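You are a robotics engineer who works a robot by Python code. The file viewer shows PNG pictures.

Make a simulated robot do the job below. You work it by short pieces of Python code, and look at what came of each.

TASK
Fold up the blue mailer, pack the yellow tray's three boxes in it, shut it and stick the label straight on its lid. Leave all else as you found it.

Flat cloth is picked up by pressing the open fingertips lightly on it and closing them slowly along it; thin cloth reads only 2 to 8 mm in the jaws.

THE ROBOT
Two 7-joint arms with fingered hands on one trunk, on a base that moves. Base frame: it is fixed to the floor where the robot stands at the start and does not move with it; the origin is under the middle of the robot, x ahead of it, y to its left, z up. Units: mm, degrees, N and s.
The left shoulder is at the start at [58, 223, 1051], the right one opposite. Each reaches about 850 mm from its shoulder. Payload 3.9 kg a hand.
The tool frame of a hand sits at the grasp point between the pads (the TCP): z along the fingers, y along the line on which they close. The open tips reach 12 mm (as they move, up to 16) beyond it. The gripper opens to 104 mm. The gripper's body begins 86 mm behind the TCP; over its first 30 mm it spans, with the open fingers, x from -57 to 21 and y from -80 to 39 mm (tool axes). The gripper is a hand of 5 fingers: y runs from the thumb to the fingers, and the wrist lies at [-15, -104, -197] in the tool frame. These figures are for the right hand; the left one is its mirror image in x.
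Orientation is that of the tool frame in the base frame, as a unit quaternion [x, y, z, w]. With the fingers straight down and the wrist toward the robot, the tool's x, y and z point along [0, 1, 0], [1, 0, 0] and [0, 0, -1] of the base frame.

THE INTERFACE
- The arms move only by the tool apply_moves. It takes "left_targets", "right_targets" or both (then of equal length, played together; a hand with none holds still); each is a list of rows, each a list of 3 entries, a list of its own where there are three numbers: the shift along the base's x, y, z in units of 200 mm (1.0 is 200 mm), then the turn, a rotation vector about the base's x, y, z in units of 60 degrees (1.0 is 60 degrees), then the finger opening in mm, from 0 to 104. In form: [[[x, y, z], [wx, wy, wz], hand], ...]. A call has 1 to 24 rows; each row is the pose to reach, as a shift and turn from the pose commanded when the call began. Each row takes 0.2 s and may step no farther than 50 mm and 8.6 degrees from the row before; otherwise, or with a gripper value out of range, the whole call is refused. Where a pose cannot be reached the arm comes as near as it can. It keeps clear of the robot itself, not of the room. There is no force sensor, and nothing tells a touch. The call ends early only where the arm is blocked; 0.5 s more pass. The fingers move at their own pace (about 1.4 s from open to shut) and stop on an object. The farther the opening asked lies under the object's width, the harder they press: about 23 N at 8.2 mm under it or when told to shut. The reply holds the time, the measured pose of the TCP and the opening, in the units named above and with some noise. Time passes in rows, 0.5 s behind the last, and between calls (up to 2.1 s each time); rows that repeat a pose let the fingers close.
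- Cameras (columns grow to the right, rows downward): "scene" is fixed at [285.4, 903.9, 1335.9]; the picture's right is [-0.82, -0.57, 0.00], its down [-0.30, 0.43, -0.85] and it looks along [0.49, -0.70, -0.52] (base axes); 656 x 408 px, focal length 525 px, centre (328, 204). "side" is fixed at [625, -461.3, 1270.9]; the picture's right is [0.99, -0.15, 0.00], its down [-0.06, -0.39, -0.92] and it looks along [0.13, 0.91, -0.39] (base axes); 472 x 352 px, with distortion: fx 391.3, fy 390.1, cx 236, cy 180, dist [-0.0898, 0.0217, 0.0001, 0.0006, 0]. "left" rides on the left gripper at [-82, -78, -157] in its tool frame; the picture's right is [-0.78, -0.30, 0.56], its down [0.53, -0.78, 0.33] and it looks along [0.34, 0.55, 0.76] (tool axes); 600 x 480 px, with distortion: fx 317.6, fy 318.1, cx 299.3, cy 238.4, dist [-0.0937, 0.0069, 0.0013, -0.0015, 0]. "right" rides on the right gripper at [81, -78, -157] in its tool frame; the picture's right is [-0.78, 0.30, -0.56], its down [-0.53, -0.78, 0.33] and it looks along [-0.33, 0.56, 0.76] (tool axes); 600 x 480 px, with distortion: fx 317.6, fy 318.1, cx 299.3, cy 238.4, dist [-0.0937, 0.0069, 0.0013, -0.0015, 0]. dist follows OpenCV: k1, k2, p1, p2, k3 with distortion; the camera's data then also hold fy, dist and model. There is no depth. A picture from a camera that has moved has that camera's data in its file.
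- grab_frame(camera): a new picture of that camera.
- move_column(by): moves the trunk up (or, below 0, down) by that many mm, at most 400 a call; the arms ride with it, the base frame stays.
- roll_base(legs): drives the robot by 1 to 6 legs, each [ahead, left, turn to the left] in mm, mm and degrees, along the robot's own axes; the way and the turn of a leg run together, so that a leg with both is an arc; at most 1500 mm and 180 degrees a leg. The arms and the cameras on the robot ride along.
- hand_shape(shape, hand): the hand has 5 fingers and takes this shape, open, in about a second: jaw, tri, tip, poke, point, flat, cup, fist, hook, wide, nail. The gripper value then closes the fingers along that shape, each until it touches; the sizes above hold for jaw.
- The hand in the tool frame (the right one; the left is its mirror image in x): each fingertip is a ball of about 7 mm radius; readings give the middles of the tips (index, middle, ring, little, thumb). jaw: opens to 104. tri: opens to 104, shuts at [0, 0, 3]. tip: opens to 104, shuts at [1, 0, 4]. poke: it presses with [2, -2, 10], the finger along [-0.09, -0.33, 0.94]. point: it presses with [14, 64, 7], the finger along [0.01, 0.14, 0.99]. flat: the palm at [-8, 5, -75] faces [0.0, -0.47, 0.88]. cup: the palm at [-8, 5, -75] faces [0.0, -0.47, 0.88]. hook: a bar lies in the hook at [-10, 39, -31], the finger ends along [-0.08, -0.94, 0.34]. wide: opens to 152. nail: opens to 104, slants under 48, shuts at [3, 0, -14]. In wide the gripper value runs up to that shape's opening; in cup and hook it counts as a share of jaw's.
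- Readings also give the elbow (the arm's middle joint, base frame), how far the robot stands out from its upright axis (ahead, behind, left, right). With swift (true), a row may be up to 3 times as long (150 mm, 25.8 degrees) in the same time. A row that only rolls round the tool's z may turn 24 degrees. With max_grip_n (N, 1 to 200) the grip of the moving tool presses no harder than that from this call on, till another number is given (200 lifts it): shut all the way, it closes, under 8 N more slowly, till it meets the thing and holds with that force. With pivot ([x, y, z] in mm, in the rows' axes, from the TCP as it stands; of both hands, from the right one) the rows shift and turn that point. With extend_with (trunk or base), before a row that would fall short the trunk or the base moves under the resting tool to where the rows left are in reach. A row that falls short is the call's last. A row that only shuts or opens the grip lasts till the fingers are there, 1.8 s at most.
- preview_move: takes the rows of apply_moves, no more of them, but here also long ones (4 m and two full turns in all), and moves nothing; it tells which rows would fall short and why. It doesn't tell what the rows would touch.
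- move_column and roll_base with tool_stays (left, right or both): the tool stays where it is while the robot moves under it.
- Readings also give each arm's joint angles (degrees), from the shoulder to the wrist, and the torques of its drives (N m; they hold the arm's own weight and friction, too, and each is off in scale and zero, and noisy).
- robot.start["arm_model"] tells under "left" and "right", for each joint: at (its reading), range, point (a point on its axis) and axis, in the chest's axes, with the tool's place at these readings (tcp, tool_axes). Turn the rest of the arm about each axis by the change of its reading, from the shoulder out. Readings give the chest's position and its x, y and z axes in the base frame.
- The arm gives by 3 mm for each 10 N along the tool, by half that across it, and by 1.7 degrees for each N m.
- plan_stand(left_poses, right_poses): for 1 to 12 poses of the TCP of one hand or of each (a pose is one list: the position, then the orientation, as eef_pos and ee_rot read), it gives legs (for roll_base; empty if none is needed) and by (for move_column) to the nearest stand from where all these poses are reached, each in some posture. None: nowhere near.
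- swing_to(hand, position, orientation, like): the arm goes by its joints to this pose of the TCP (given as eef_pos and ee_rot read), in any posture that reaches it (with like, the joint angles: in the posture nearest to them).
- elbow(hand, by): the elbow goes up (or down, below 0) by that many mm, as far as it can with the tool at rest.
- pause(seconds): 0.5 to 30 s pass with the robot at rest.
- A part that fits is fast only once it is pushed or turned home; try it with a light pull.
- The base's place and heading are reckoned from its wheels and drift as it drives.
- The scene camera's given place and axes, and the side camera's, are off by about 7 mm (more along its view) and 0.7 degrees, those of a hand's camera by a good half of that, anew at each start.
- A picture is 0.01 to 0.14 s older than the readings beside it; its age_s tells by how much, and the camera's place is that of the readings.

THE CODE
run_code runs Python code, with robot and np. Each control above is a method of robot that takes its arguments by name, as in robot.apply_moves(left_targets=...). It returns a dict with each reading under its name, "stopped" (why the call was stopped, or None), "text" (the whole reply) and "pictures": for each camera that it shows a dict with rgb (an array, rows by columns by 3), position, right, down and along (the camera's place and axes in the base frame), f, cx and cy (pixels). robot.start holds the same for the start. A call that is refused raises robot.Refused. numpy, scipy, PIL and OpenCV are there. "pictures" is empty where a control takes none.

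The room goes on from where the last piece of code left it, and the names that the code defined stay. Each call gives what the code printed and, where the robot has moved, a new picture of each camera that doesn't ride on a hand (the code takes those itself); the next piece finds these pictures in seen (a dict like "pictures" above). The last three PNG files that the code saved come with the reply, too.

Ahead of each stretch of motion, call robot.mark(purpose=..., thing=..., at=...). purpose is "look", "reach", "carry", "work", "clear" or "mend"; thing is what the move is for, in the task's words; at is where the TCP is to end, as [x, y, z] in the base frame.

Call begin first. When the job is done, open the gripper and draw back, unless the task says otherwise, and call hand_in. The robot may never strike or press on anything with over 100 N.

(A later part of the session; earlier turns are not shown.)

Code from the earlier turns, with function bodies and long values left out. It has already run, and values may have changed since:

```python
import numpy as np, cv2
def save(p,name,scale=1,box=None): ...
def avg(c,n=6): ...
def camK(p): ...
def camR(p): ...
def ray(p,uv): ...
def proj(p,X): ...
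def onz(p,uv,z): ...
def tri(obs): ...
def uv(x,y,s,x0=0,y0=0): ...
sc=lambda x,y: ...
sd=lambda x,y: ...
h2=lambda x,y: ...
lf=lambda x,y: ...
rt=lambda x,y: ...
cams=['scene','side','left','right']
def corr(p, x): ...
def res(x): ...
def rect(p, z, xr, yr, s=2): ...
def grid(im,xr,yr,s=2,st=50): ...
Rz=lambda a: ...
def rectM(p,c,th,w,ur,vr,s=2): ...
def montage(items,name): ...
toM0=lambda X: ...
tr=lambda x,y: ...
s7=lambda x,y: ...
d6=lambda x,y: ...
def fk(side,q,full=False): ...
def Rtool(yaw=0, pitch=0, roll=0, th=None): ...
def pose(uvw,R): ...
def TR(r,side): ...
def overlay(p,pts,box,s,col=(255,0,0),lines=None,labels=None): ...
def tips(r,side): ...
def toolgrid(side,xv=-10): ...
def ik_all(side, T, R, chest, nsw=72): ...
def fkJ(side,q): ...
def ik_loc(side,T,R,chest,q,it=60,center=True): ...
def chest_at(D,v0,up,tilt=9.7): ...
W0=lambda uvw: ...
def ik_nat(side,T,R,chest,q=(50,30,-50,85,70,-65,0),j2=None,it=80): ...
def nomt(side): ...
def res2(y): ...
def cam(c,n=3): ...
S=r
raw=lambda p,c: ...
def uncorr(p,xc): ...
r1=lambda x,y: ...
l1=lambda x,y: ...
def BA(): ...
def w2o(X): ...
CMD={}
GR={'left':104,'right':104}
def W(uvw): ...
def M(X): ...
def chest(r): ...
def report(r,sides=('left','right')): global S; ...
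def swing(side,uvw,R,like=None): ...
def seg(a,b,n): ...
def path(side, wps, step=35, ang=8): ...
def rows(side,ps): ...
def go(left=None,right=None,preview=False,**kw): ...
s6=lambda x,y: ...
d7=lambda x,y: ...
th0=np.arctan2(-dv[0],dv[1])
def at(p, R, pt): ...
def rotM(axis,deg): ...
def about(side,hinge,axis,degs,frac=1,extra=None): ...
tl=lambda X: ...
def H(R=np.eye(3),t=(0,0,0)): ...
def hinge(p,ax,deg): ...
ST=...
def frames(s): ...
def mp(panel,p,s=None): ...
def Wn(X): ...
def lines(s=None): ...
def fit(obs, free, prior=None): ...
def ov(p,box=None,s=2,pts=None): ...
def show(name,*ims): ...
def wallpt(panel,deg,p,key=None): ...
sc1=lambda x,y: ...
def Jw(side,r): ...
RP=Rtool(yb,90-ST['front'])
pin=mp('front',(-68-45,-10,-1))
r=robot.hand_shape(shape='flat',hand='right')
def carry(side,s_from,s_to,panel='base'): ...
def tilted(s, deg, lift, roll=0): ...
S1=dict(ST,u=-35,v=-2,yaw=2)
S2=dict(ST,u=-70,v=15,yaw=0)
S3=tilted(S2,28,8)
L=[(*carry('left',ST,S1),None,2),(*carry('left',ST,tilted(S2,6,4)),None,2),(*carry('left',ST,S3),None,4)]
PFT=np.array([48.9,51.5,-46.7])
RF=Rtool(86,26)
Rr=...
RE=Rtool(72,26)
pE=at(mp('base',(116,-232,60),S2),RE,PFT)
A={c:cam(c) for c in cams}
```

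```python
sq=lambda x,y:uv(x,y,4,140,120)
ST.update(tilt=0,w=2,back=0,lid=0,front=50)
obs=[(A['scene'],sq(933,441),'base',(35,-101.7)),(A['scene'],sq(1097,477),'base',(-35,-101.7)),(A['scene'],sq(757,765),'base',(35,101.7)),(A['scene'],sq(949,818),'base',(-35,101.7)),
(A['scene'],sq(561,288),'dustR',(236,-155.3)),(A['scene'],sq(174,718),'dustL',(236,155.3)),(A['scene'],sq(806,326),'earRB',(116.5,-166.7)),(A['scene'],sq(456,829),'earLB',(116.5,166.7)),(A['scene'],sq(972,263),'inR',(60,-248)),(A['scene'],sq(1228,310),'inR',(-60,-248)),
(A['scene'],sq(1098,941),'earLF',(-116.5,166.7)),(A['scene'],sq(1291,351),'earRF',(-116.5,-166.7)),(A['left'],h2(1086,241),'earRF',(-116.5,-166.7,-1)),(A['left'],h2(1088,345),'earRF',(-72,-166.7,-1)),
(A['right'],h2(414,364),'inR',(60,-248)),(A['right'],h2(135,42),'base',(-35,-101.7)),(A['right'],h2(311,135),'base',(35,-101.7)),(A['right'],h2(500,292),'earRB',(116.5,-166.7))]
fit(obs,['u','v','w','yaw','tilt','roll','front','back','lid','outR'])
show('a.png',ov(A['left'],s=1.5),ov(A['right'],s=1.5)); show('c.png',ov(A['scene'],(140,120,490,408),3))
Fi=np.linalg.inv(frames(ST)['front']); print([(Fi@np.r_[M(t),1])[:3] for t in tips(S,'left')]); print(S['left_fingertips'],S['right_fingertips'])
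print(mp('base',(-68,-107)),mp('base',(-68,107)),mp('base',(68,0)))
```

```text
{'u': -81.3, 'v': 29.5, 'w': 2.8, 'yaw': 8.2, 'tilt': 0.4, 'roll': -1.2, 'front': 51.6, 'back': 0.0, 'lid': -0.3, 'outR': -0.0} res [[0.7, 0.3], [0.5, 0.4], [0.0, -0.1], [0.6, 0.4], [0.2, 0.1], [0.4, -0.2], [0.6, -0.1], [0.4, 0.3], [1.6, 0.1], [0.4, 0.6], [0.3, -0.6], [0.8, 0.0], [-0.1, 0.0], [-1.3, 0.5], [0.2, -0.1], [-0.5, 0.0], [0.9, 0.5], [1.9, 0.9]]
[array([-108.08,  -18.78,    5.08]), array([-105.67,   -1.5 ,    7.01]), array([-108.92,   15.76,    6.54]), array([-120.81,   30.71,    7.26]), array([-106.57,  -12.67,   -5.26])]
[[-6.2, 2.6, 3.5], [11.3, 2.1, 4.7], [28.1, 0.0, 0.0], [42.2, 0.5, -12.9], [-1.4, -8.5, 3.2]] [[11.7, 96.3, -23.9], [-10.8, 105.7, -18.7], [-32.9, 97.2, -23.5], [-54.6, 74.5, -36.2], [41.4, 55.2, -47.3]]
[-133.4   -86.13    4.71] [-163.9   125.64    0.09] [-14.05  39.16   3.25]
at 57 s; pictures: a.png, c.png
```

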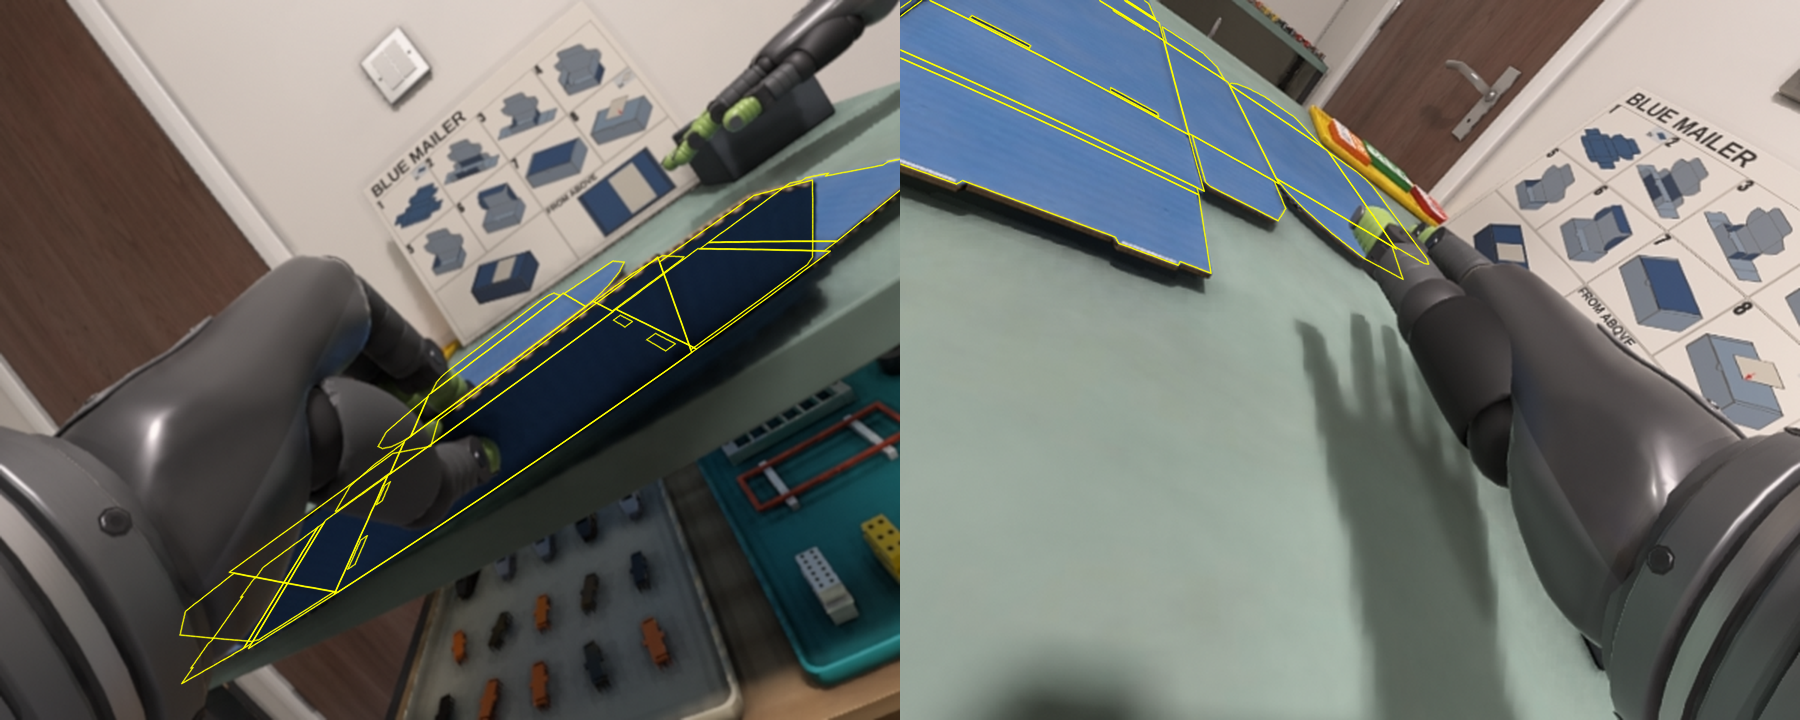

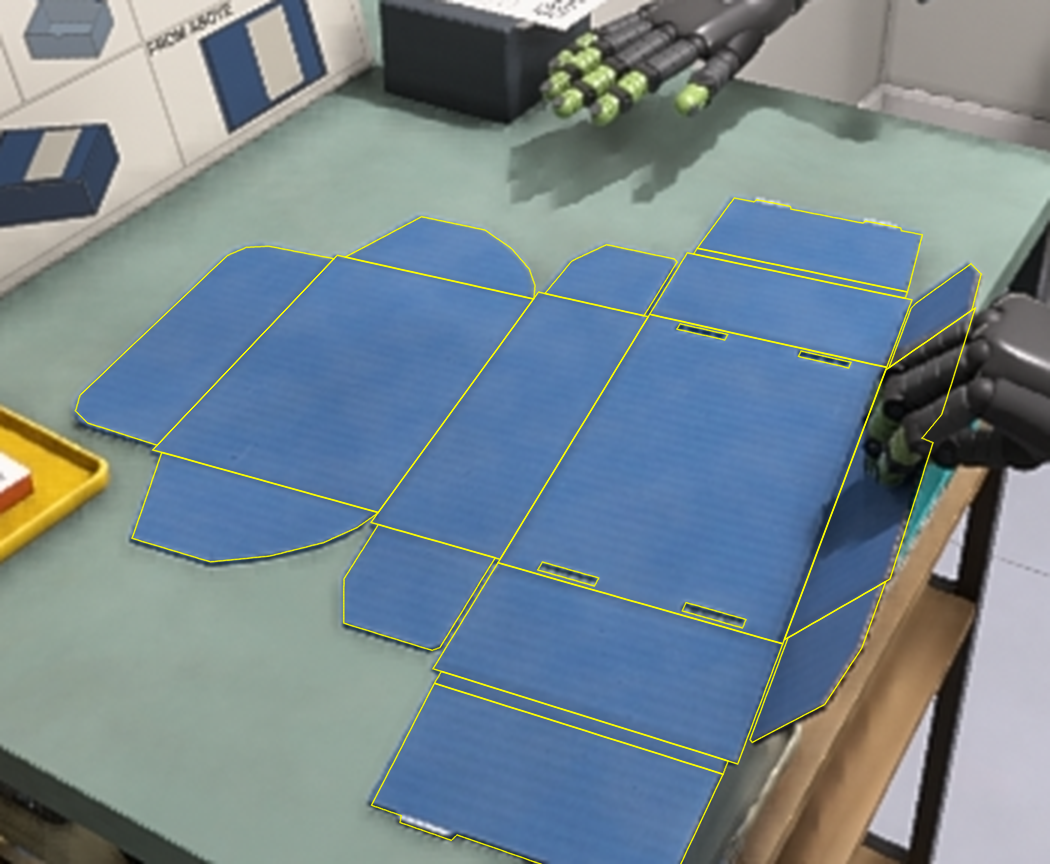

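```python
PFT=np.array([41.4,55.2,-47.3]); PPI=np.array([0,-3,3.5])
SB=dict(ST,u=-69,v=20,w=0,yaw=-8,tilt=0,roll=0,back=0,lid=0,outR=0)
def pinchpose(psi,pitch,w,yawh): 
    R=Rtool(yawh,pitch); return (at(mp('front',(-107,-13,0),dict(SB,front=psi,w=w)),R,PPI),R,None)
L=[(*pinchpose(51.6,46,2.8,-16)[:3],4),(*pinchpose(44,50,0,-16),2),(*pinchpose(35,55,-1.5,-16),2),(*pinchpose(26,60,-1.5,-16),2)]
RE=Rtool(68,26); pE=at(mp('base',(121,-238,27),SB),RE,PFT)
print([w[0] for w in L],pE)
go(left=L,right=[(pE,RE,None,5)],preview=True)
```

```text
[array([-162.55,   20.08,   37.95]), array([-166.65,   20.7 ,   31.64]), array([-170.89,   21.35,   25.33]), array([-174.33,   21.89,   19.94])] [  45.27 -274.81  -39.71]
10 rows: every row is in reach
left fingertips at the last pose, as now bent (base frame): [[495.0, 324.0, 843.0], [497.0, 340.0, 842.0], [496.0, 358.0, 843.0], [488.0, 374.0, 849.0], [489.0, 330.0, 833.0]]
right fingertips at the last pose, as now bent (base frame): [[746.0, 130.0, 846.0], [771.0, 133.0, 846.0], [789.0, 117.0, 847.0], [803.0, 87.0, 848.0], [704.0, 94.0, 850.0]]
at 57 s; pictures: scene, side
```

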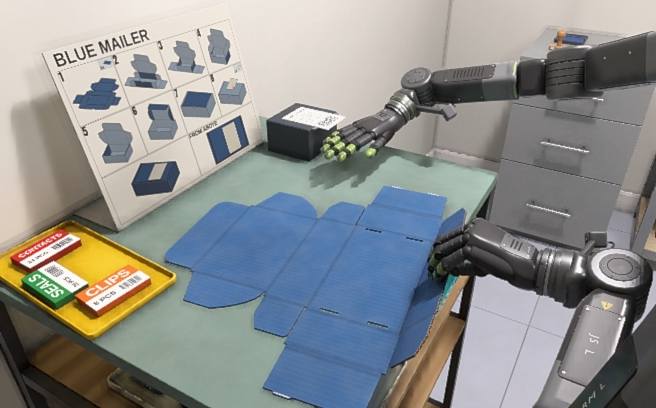

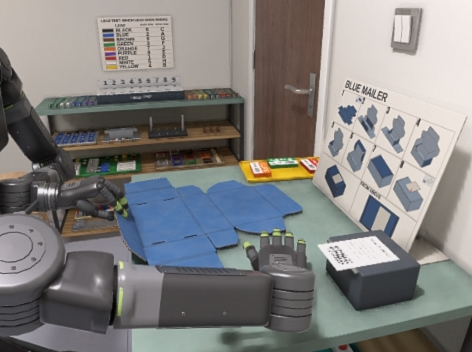

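```python
robot.mark(purpose='work',thing='blue mailer, tilt its back up',at=W(L[-1][0]).tolist())
go(left=L,right=[(pE,RE,None,5)])
ST.update(tilted(SB,22,0)); ST.update(front=50,back=-8,lid=-4)
A={c:cam(c) for c in cams}
show('a.png',ov(A['left'],s=1.5),ov(A['right'],s=1.5)); save(A['scene'],'c.png',4,(140,120,490,408))
```

```text
left tcp [-176.17   21.36   22.61] err [-1.84 -0.53  2.66] 0.4deg g 0.0 q [ 22.  35. -97. 120. -83. -79.  98.] tq [4.71, 1.81, 1.86, 5.11, -0.12, 0.12, -0.1]
   tips [[-173.7, 14.2, 23.1], [-169.5, 30.7, 23.2], [-168.0, 47.8, 23.9], [-175.3, 64.9, 29.6], [-177.1, 21.9, 13.6]]
right tcp [  45.93 -274.62  -39.79] err [ 0.66  0.18 -0.08] 0.2deg g 0.0 q [ 49.  49. -61.  59. 139. -57. -96.] tq [14.23, 7.43, 5.35, 3.42, 0.96, -0.19, 0.06]
   tips [[63.9, -199.9, 24.0], [88.8, -198.4, 23.4], [105.6, -215.7, 23.9], [115.9, -247.9, 25.3], [18.6, -232.4, 27.1]]
  >> left joints allow a turn about the tool's z of: [190.0, -90.0]
  >> right joints allow a turn about the tool's z of: [50.0, -60.0]
at 61 s; pictures: scene, side, a.png, c.png
```

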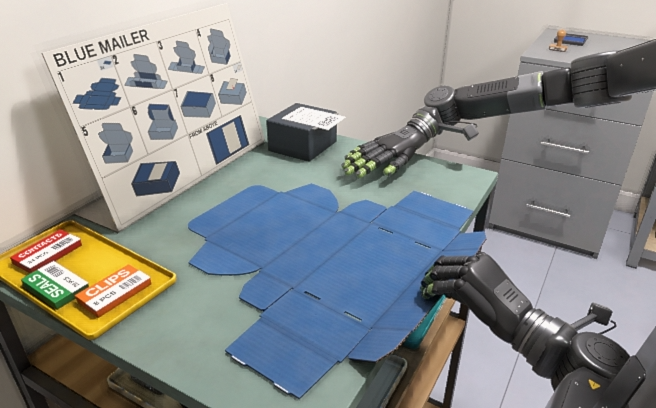

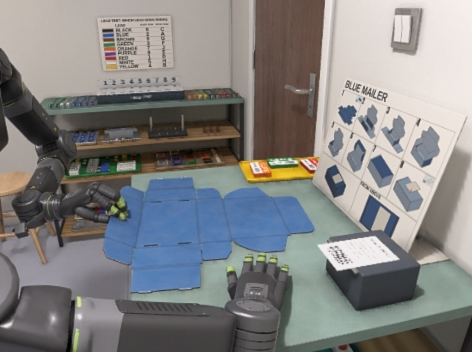

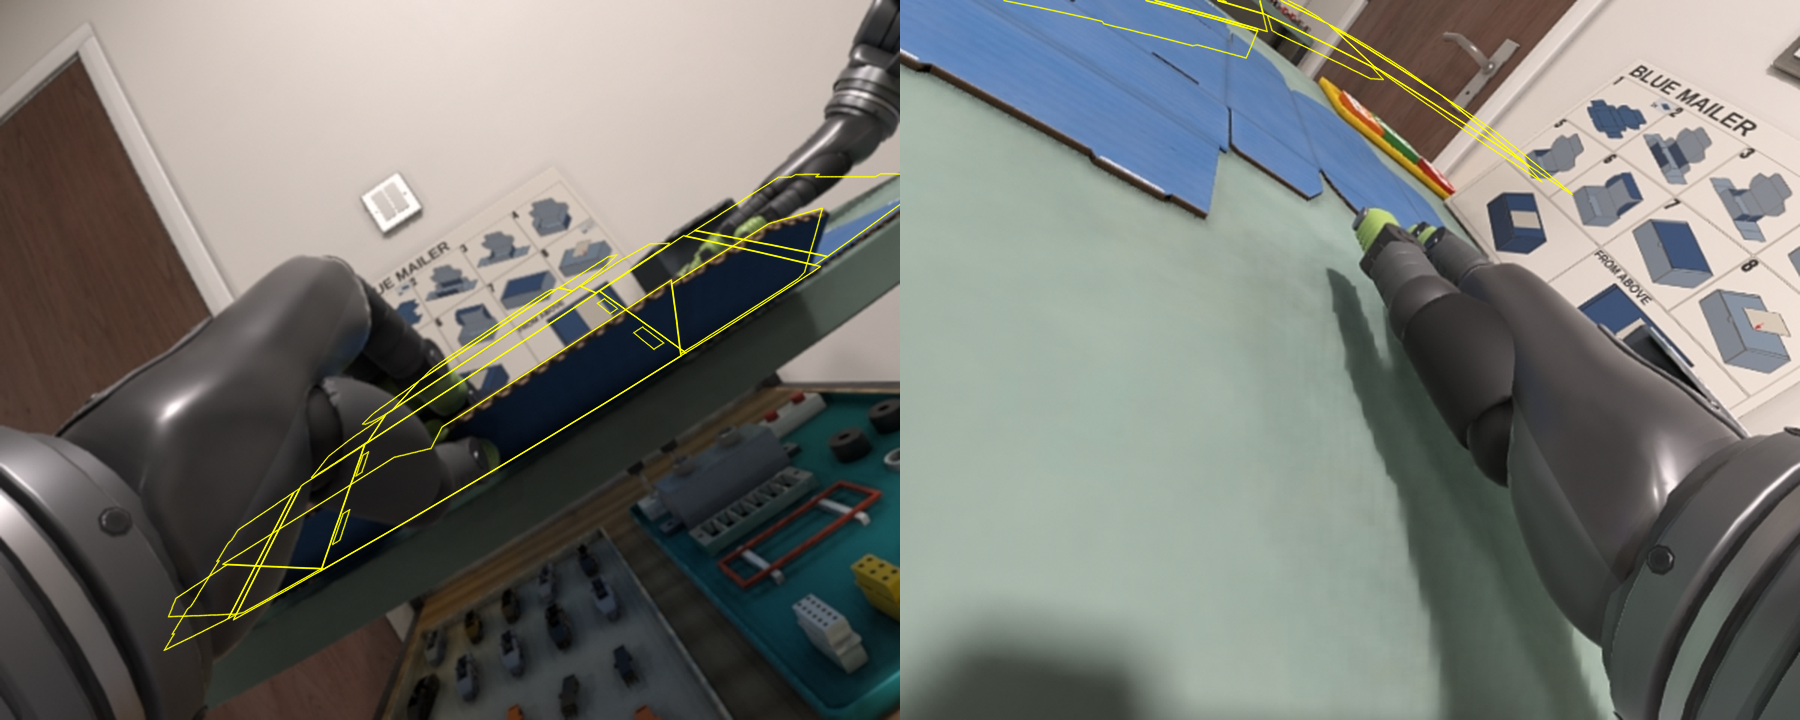

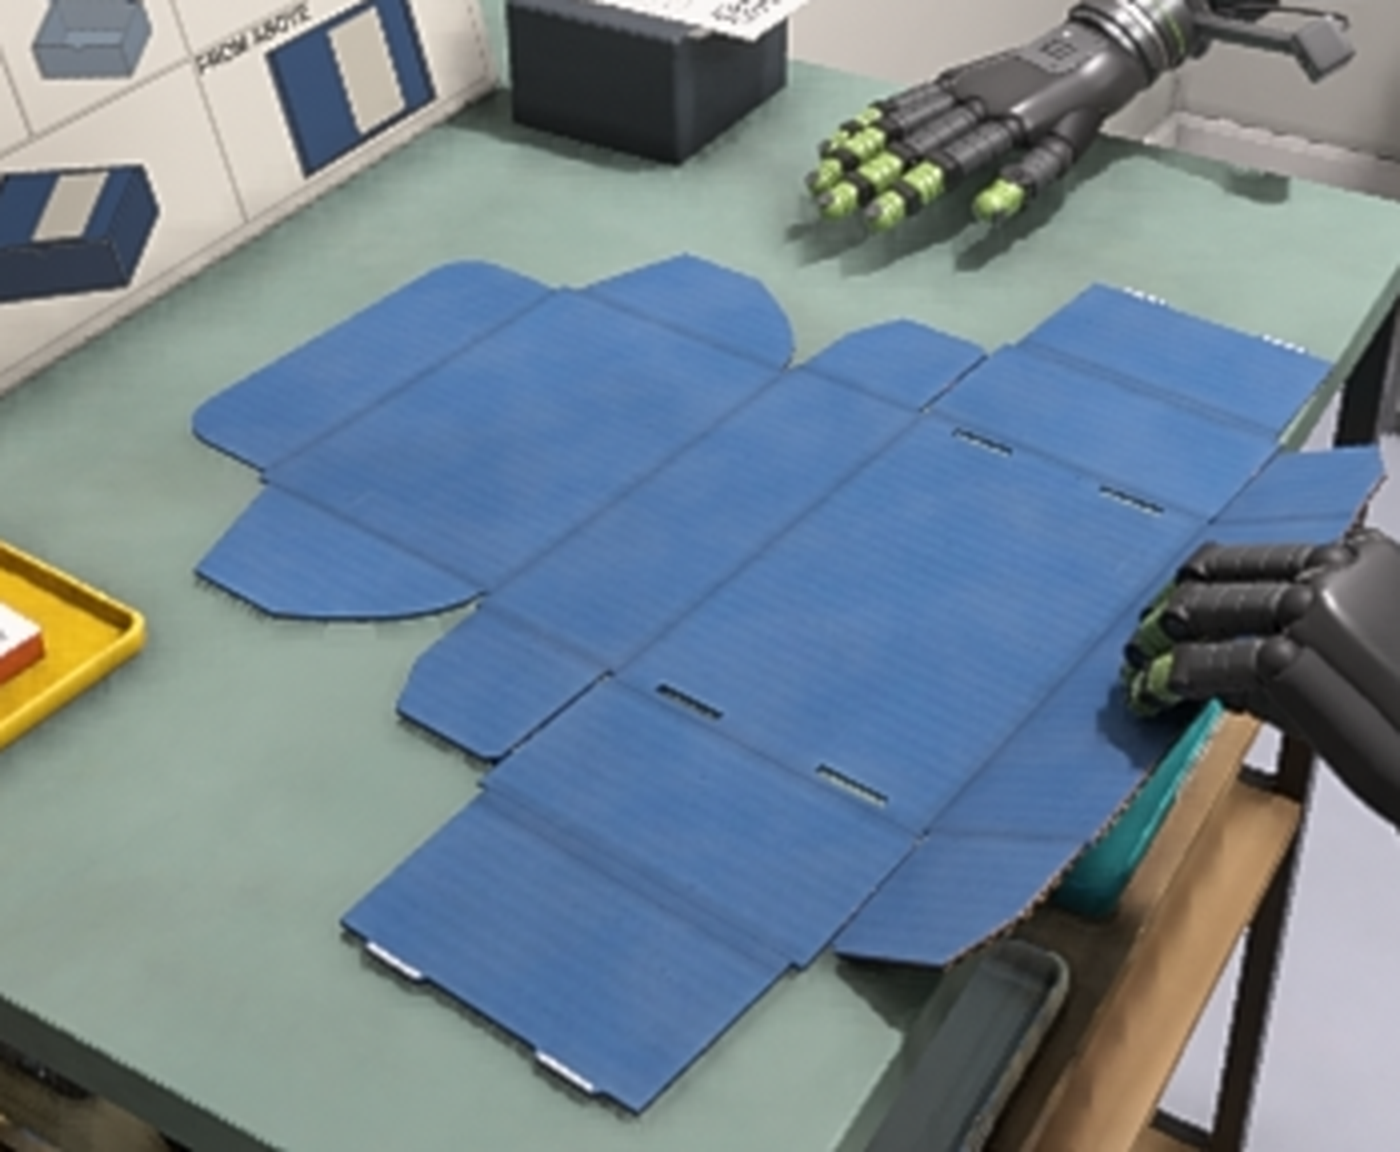

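```python
ST.update(SB); ST.update(front=28,w=1,tilt=1)
obs=[(A['scene'],sq(983,441),'base',(35,-101.7)),(A['scene'],sq(1131,501),'base',(-35,-101.7)),(A['scene'],sq(688,703),'base',(35,101.7)),(A['scene'],sq(852,786),'base',(-35,101.7)),
(A['scene'],sq(687,253),'dustR',(236,-155.3)),(A['scene'],sq(195,573),'dustL',(236,155.3)),(A['scene'],sq(905,319),'earRB',(116.5,-166.7)),(A['scene'],sq(396,707),'earLB',(116.5,166.7)),(A['scene'],sq(1096,283),'inR',(60,-248)),(A['scene'],sq(1331,359),'inR',(-60,-248)),
(A['scene'],sq(341,921),'inL',(60,248)),(A['scene'],sq(638,1110),'inL',(-60,248)),(A['scene'],sq(944,962),'earLF',(-116.5,166.7)),(A['scene'],sq(1378,445),'earRF',(-116.5,-166.7)),
(A['right'],uv(1208-900,211,1.5),'inR',(60,-248)),(A['right'],uv(1176-900,68,1.5),'base',(35,-101.7)),(A['right'],uv(1319-900,194,1.5),'earRB',(116.5,-166.7)),(A['left'],uv(823,210,1.5),'earRF',(-116.5,-166.7,-1)),
(A['side'],(131.5,292),'inR',(-60,-248)),(A['side'],(200,286.5),'inR',(60,-248))]
fit(obs,['u','v','w','yaw','tilt','roll','front','back','lid','outR','outL'])
show('c.png',ov(A['scene'],(140,120,490,408),3),ov(A['side'],(90,150,350,310),3)); save(A['right'],'b.png',4,(0,0,340,180))
Fi=np.linalg.inv(frames(ST)['front']); print([(Fi@np.r_[M(t),1])[:3] for t in tips(S,'left')]); print(S['left_fingertips'])
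print(mp('base',(-68,-107)),mp('base',(-68,107)),mp('base',(68,0)),mp('tuck',(326,0)))
```

```text
{'u': -70.1, 'v': 22.1, 'w': 0.4, 'yaw': -6.3, 'tilt': 0.2, 'roll': -0.1, 'front': 27.5, 'back': 2.8, 'lid': -5.2, 'outR': 0.0, 'outL': 0.6} res [[-0.1, -0.0], [-0.1, -0.5], [0.3, -0.0], [-0.2, -0.2], [-0.2, 0.0], [0.3, -0.1], [-0.2, -1.6], [0.0, -0.3], [-0.0, -0.3], [0.5, 0.8], [0.6, -0.1], [0.2, -0.0], [-0.2, 0.4], [0.3, -0.3], [0.7, 0.6], [0.7, 0.4], [-2.7, -0.5], [-0.3, 0.3], [-1.1, -0.4], [-0.7, -0.3]]
[array([-108.89,  -19.28,    4.83]), array([-106.85,   -2.43,    6.01]), array([-107.53,   14.76,    6.52]), array([-118.24,   30.94,    7.41]), array([-108.27,  -12.04,   -5.52])]
[[-6.2, 2.6, 3.5], [10.8, 2.4, 3.1], [27.7, 1.4, 0.0], [42.2, 0.5, -12.9], [0.2, -8.3, 3.6]]
[-149.39  -76.76    0.26] [-125.9   135.94   -0.13] [-2.46 14.66  0.66] [253.75 -13.64  -2.95]
at 61 s; pictures: c.png, b.png
```

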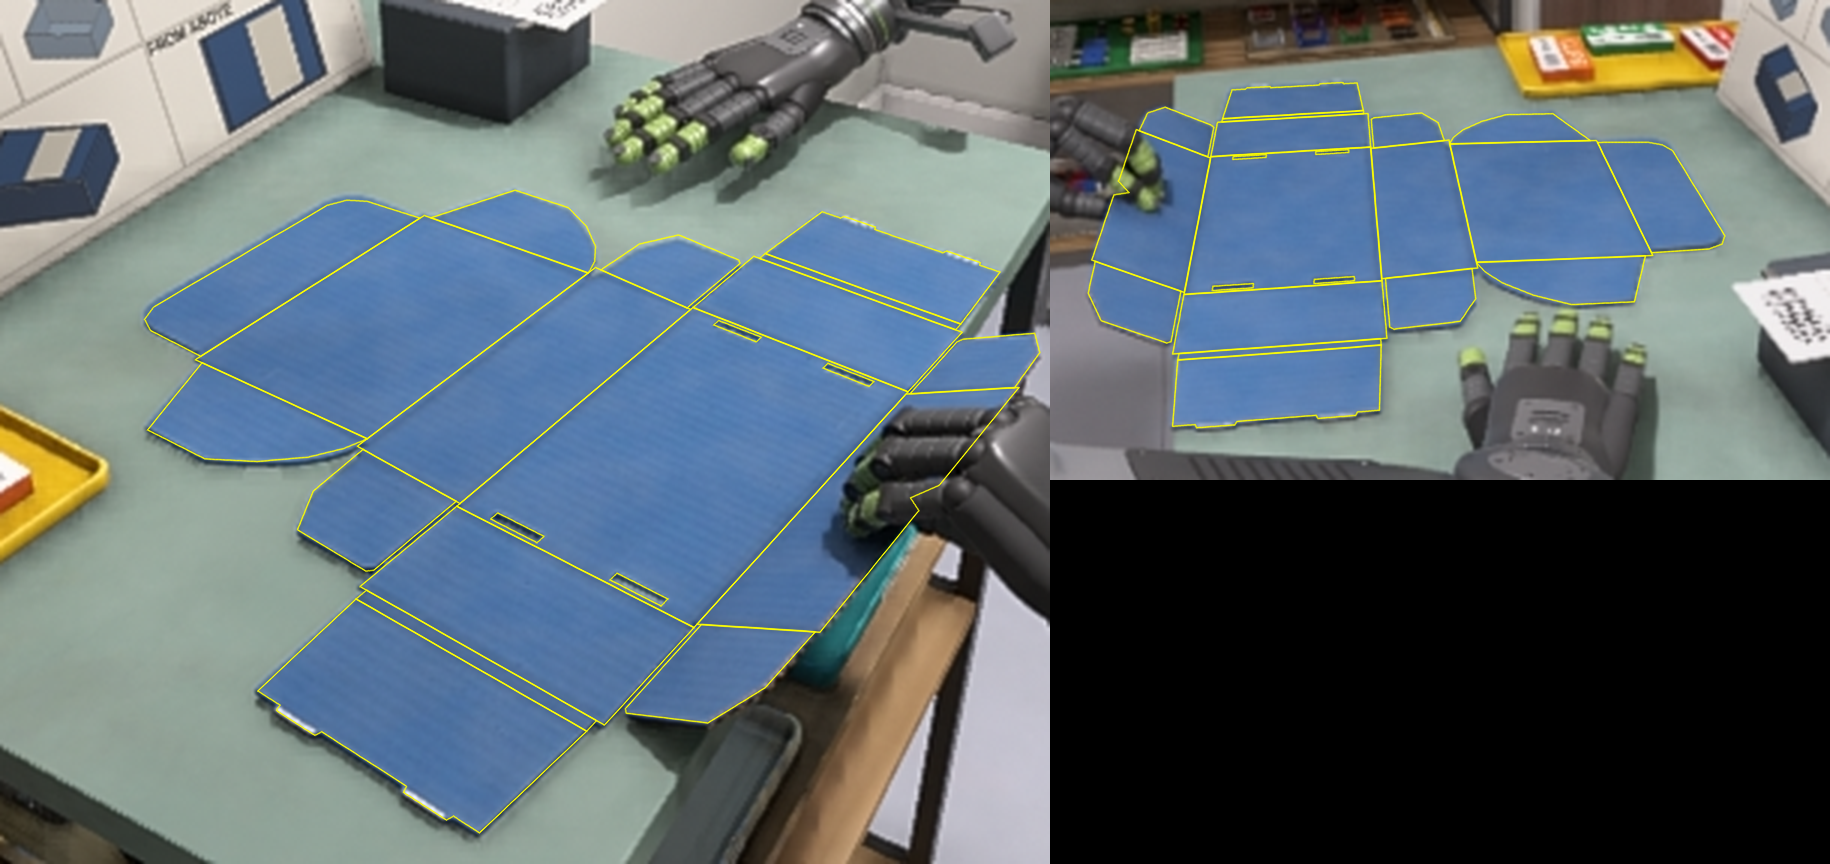

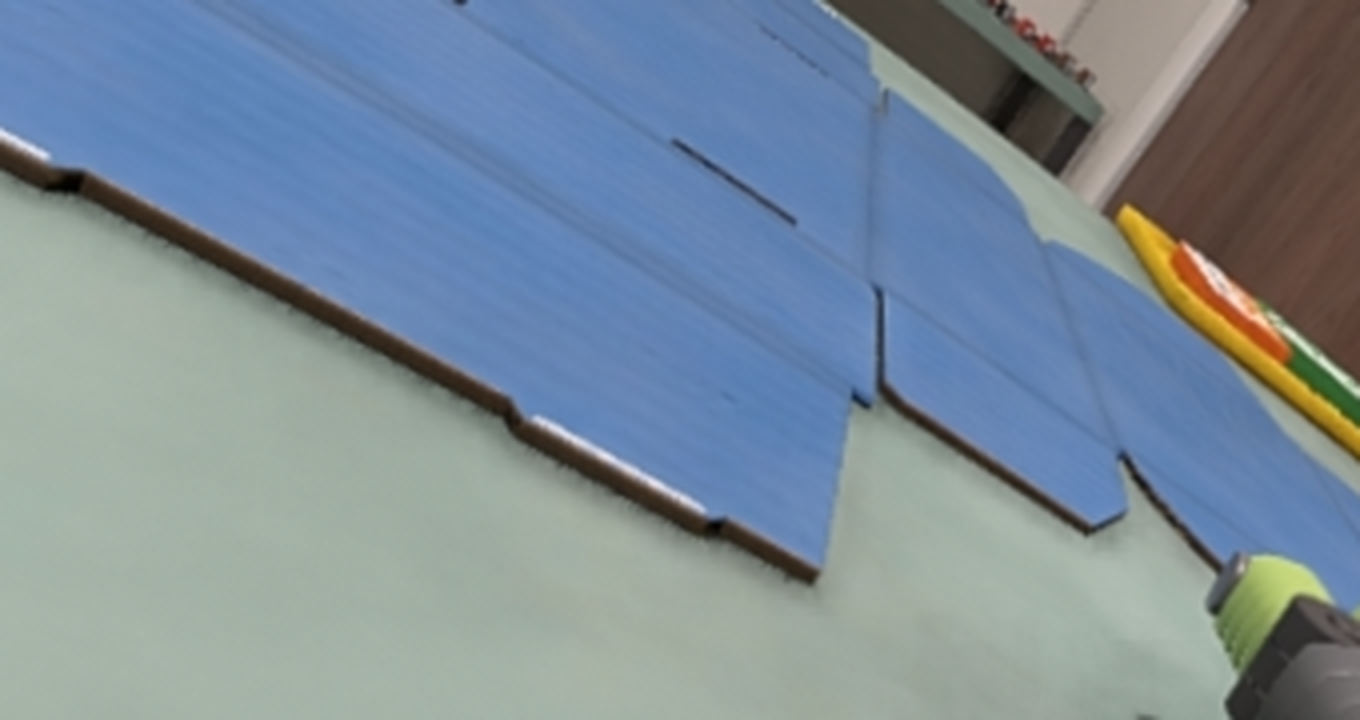

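```python
SB=dict(ST,u=-120,v=25,w=0,yaw=-3,tilt=0,roll=0,back=0,lid=0,outR=0,outL=0)
def pinchpose(psi,pitch,w,yawh,s): 
    R=Rtool(yawh,pitch); return (at(mp('front',(-108,-12,0),dict(s,front=psi,w=w)),R,PPI),R,None)
mid=dict(SB,u=-85,v=23,yaw=-5.5)
PMI=np.array([11,59.5,4.4])
RH=Rtool(-6,14)
L=[(*pinchpose(45,42,1,-14,mid),3),(*pinchpose(58,28,1,-11,SB),3)]
pq=L[-1][0]
L2=[(pq,L[-1][1],30,1),(at([-160,38,62],RH,PMI),RH,104,4)]
RE=Rtool(76,26); pE=at([-2,-232,25],RE,PFT)
L3=[(at([-175,38,12],RH,PMI),RH,104,3),(at([-175,38,-2],RH,PMI),RH,104,3),(at([-128,38,3],RH,PMI),RH,104,3)]
print([w[0] for w in L+L2+L3])
go(left=L+L2+L3,right=[(pE,RE,None,6)],preview=True)
q=S['left_joint angles']
for w in L+L2+L3:
    q,e,el=ik_loc('left',W(w[0]),w[1],chest(S),q,center=False); print(q.round(),round(e,1),M(el).round(),(w[0]+Rz(th0).T@w[1]@[15,-104,-197]).round())
```

```text
[array([-182.1 ,   20.31,   33.89]), array([-208.72,   17.49,   39.42]), array([-208.72,   17.49,   39.42]), array([-219.62,   33.21,   51.87]), array([-234.62,   33.21,    1.87]), array([-234.62,   33.21,  -12.13]), array([-187.62,   33.21,   -7.13])]
20 rows: left hand would fall short: row 6, 7, 8, 9, 10, 11, 12, 13, 14, 15, 16, 17, 18 (row 6: the arm would meet the robot's body; short by 12.0 mm and 6.0 degrees; another posture of the arm reaches the last pose; with extend_with the robot looks for a place from which the rows are in reach)
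left fingertips at the last pose, as now bent (base frame): [[480.0, 335.0, 812.0], [479.0, 352.0, 813.0], [478.0, 369.0, 816.0], [474.0, 383.0, 828.0], [469.0, 341.0, 810.0]]
right fingertips at the last pose, as now bent (base frame): [[721.0, 134.0, 844.0], [745.0, 141.0, 844.0], [765.0, 128.0, 845.0], [783.0, 100.0, 846.0], [685.0, 93.0, 848.0]]
[ 22.  33. -91. 134. -58. -82.  79.] 0.0 [-367.  387.   80.] [-381.   85.  111.]
[ 21.  26. -86. 140. -43. -95.  66.] 0.0 [-368.  352.   61.] [-387.   67.  165.]
[ 21.  26. -86. 140. -43. -95.  66.] 0.0 [-368.  352.   61.] [-387.   67.  165.]
[  21.   20.  -76.  144.  -27. -111.   59.] 8.5 [-360.  316.   50.] [-366.   64.  218.]
[  16.   25.  -80.  140.  -33. -102.   66.] 0.0 [-388.  343.   51.] [-381.   64.  168.]
[ 15.  26. -81. 138. -33. -99.  68.] 0.0 [-392.  349.   53.] [-381.   64.  154.]
[ 20.  26. -75. 135. -24. -96.  66.] 0.0 [-366.  349.   60.] [-334.   64.  159.]
at 61 s; pictures: scene, side
```

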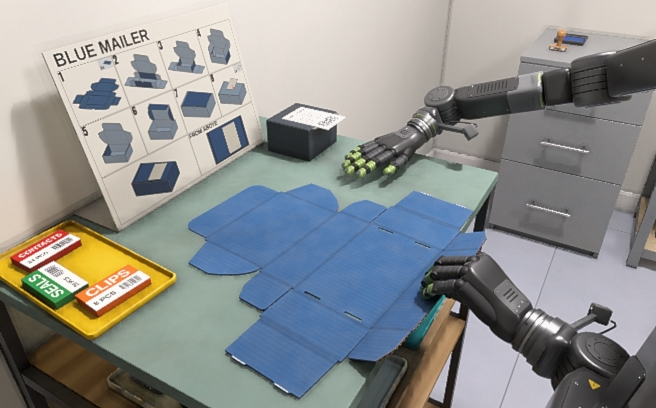

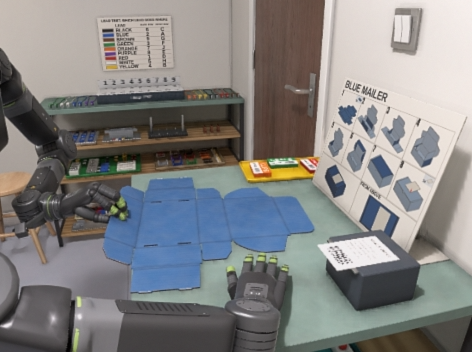

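```python
SB=dict(ST,u=-86,v=23,w=0,yaw=-5,tilt=0,roll=0,back=0,lid=0,outR=0,outL=0)
L=[(*pinchpose(45,43,0.5,-14,dict(SB,u=-77)),2),(*pinchpose(62,25,0.5,-12,SB),3)]
RH=Rtool(-4,2); PM50=np.array([11,32,4.4])
L2=[(L[-1][0],L[-1][1],20,1),(at([-136,36,26],RH,PM50),RH,50,4)]
L3=[(at([-140,36,9],RH,PM50),RH,50,2),(at([-178,36,9],RH,PM50),RH,50,3),(at([-175,36,-2],RH,PM50),RH,50,3),(at([-128,36,3],RH,PMI),RH,104,3)]
RE=Rtool(76,26); pE=at([-2,-240,25],RE,PFT)
go(left=L+L2+L3,right=[(pE,RE,None,6)],preview=True)
q=S['left_joint angles']
for w in L+L2+L3:
    q,e,el=ik_loc('left',W(w[0]),w[1],chest(S),q,center=False); print(q.round(),round(e,1),M(el).round(),(w[0]+Rz(th0).T@w[1]@[15,-104,-197]).round())
```

```text
22 rows: every row is in reach
left fingertips at the last pose, as now bent (base frame): [[480.0, 331.0, 824.0], [478.0, 348.0, 825.0], [477.0, 365.0, 828.0], [475.0, 379.0, 841.0], [467.0, 337.0, 825.0]]
right fingertips at the last pose, as now bent (base frame): [[721.0, 126.0, 844.0], [746.0, 133.0, 844.0], [766.0, 120.0, 845.0], [783.0, 92.0, 846.0], [685.0, 85.0, 848.0]]
[ 23.  33. -90. 132. -58. -81.  80.] 0.0 [-363.  387.   81.] [-375.   85.  107.]
[ 27.  27. -80. 139. -30. -93.  66.] 0.0 [-337.  356.   75.] [-343.   70.  175.]
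[ 27.  27. -80. 139. -30. -93.  66.] 0.0 [-337.  356.   75.] [-343.   70.  175.]
[  29.   18.  -64.  134.   -2. -110.   62.] 0.0 [-313.  309.   69.] [-278.   50.  223.]
[  27.   19.  -66.  133.   -4. -108.   63.] 0.0 [-323.  316.   66.] [-282.   50.  206.]
[  25.   19.  -71.  138.   -9. -111.   65.] 0.0 [-338.  314.   58.] [-320.   50.  206.]
[  24.   20.  -71.  136.  -10. -109.   65.] 0.0 [-342.  319.   58.] [-317.   50.  195.]
[  26.   20.  -68.  135.   -6. -108.   64.] 0.0 [-333.  320.   63.] [-298.   52.  199.]
at 61 s; pictures: scene, side
```

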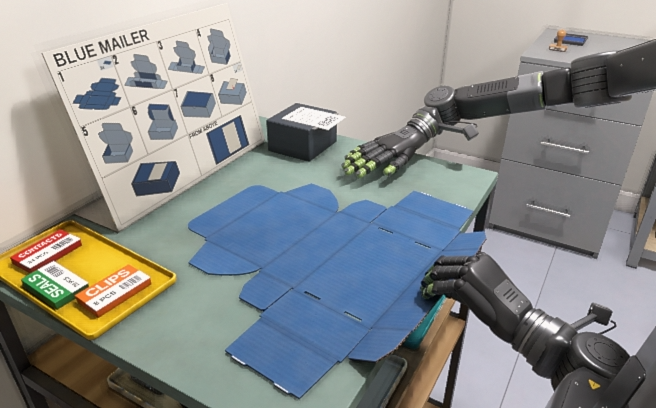

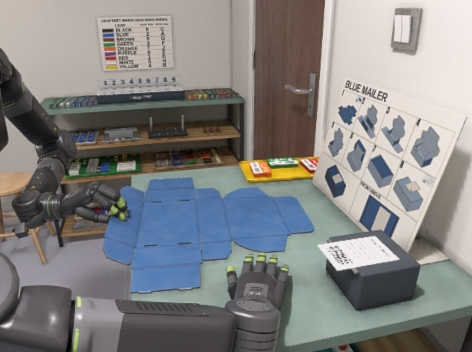

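```python
robot.mark(purpose='mend',thing='blue mailer, draw its floor over the table edge',at=W(L2[-1][0]).tolist())
go(left=L+L2)
print(S['left_fingertips'])
ST.update(SB); ST['front']=60
A={c:cam(c) for c in cams}
show('a.png',ov(A['left'],s=2)); show('c.png',ov(A['scene'],(140,120,520,408),3),ov(A['side'],(90,150,350,310),3))
```

```text
left tcp [-169.66   25.93   29.71] err [-0.84 -1.34  0.43] 0.4deg g 48.2 q [  29.   18.  -64.  135.   -3. -111.   61.] tq [10.27, -2.06, 3.07, 4.18, -0.62, 0.49, -0.16]
   tips [[-138.1, 18.2, 26.2], [-137.4, 34.7, 27.1], [-136.7, 51.6, 31.3], [-131.2, 65.7, 43.4], [-203.2, 28.2, 26.2]]
right tcp [  46.03 -275.84  -40.49] err [ 0.76 -1.03 -0.78] 0.2deg g 0.0 q [ 49.  49. -61.  59. 139. -57. -96.] tq [13.97, 8.02, 5.69, 3.46, 0.91, -0.19, 0.11]
   tips [[64.0, -200.9, 23.1], [88.9, -199.4, 22.5], [105.7, -216.8, 23.0], [116.0, -249.0, 24.5], [18.7, -233.5, 26.3]]
  >> left joints allow a turn about the tool's z of: [280.0, -30.0]
[[-5.5, 31.9, 4.5], [11.0, 31.5, 3.7], [28.0, 31.1, -0.5], [42.5, 35.9, -12.3], [-0.1, -33.7, 2.5]]
at 64 s; pictures: scene, side, a.png, c.png
```

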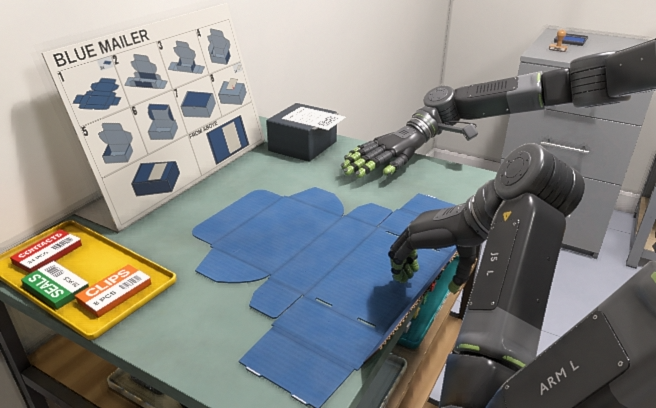

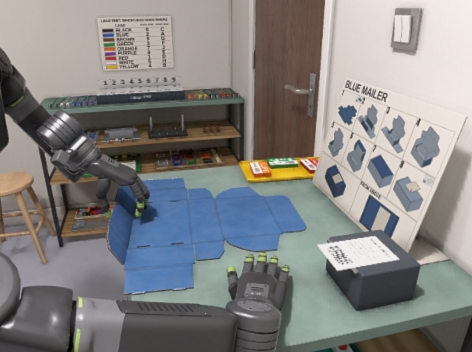

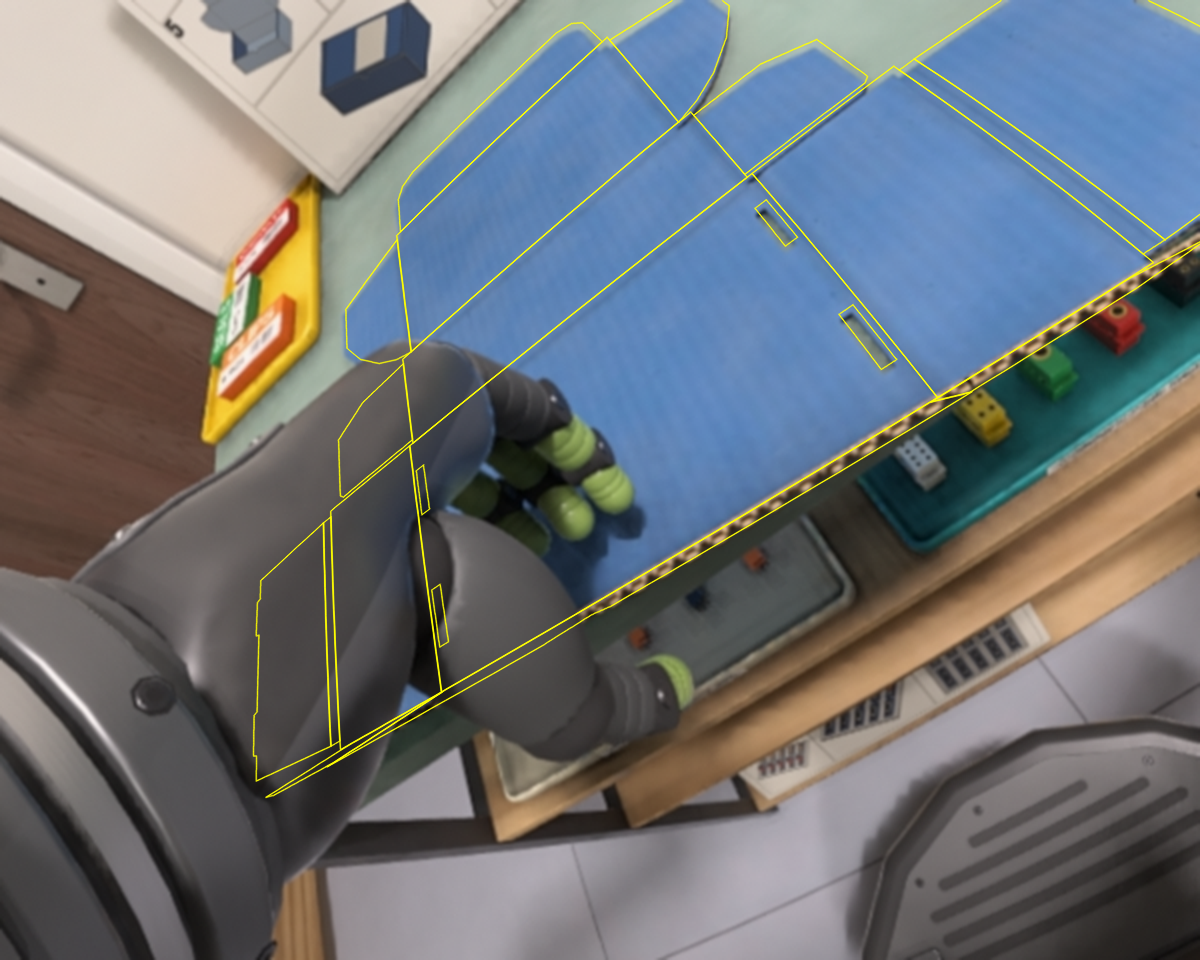

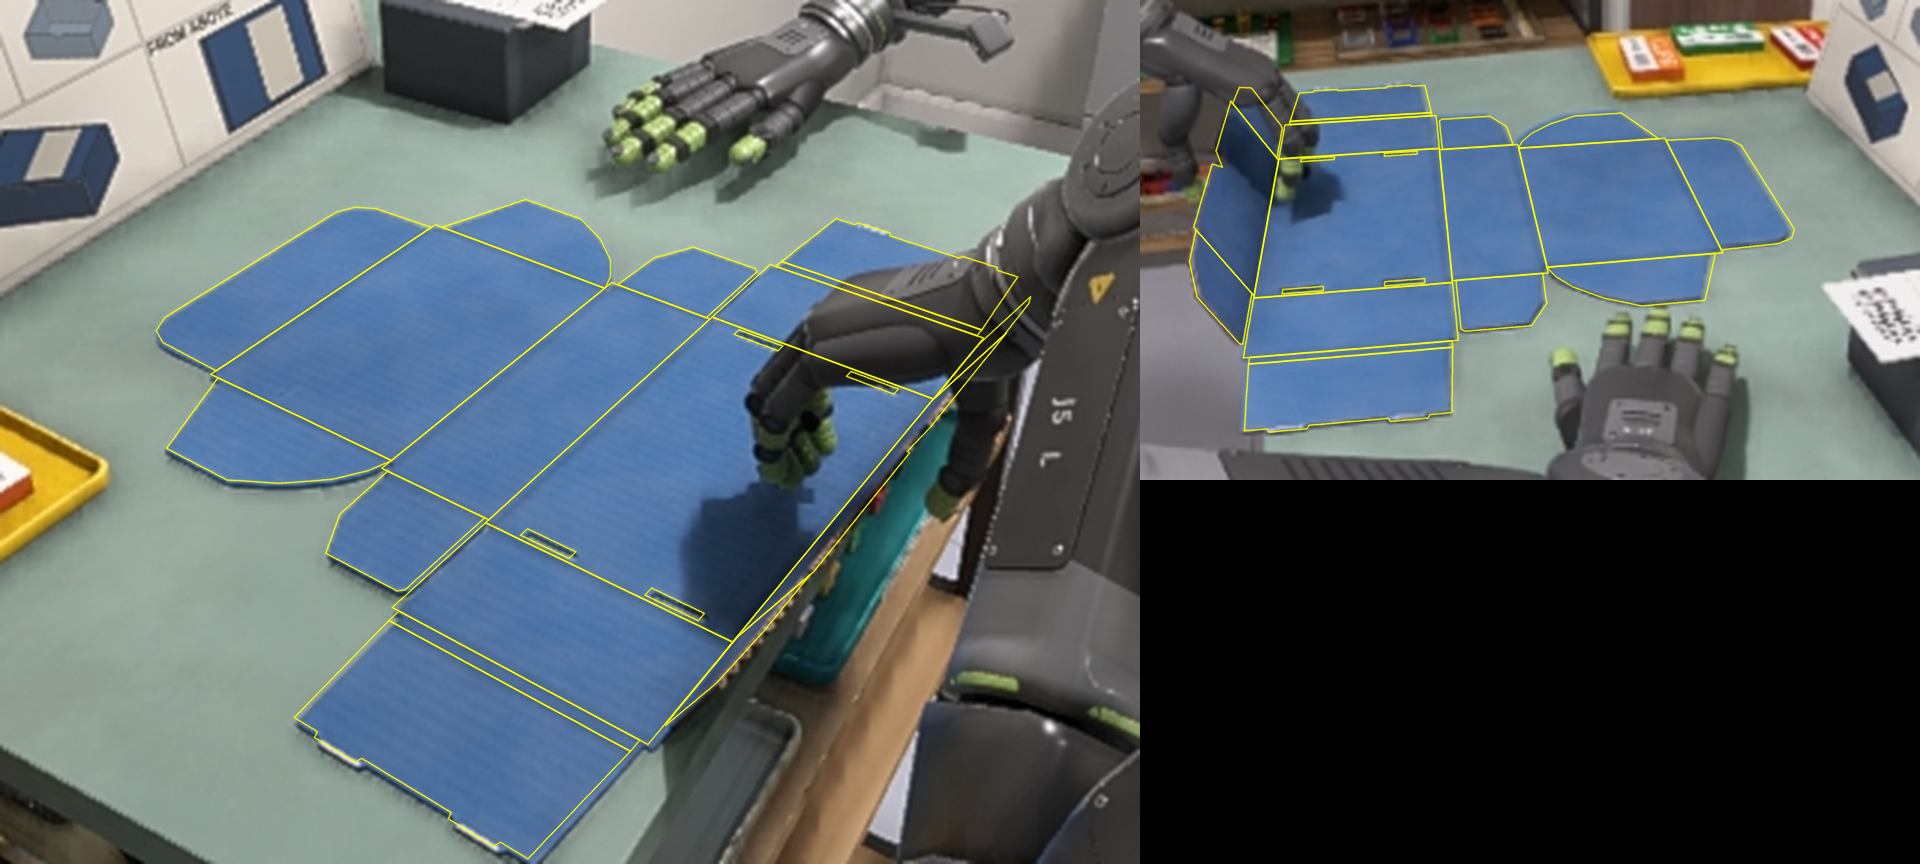

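```python
s3=lambda x,y:uv(x,y,3,140,120); d3=lambda x,y:uv(x-1140,y,3,90,150)
obs=[(A['left'],h2(868,340),'base',(-35,-101.7)),(A['left'],h2(777,225),'base',(35,-101.7)),(A['left'],h2(816,45),'earRB',(116.5,-166.7)),(A['scene'],s3(548,546),'base',(35,101.7)),(A['scene'],s3(675,607),'base',(-35,101.7)),(A['scene'],s3(298,722),'inL',(60,248)),(A['scene'],s3(525,201),'dustR',(236,-155.3)),
(A['left'],h2(590,611),'front',(-134,-11,-1))]
fit(obs,['u','v','yaw','front'])
for f_ in (56,58,60,62,64):
    s_=dict(ST,front=f_); print(f_,[((proj(A['left'],W(mp('front',(-134,v_,-1),s_)))[0]+.5)*2).round() for v_ in (-30,-104)])
montage([(A['left'],(290,170,500,330),6)],'a.png')
```

```text
{'u': -88.2, 'v': 24.9, 'yaw': -5.2, 'front': 63.2} res [[-1.3, 2.0], [-1.3, 1.5], [0.4, -0.9], [0.4, 0.2], [0.3, 0.3], [-1.2, -0.2], [0.9, -0.0], [5.4, -1.3]]
56 [array([683., 603.]), array([984., 432.])]
58 [array([678., 595.]), array([978., 422.])]
60 [array([672., 586.]), array([971., 412.])]
62 [array([667., 578.]), array([965., 403.])]
64 [array([662., 569.]), array([959., 393.])]
at 64 s; pictures: a.png
```

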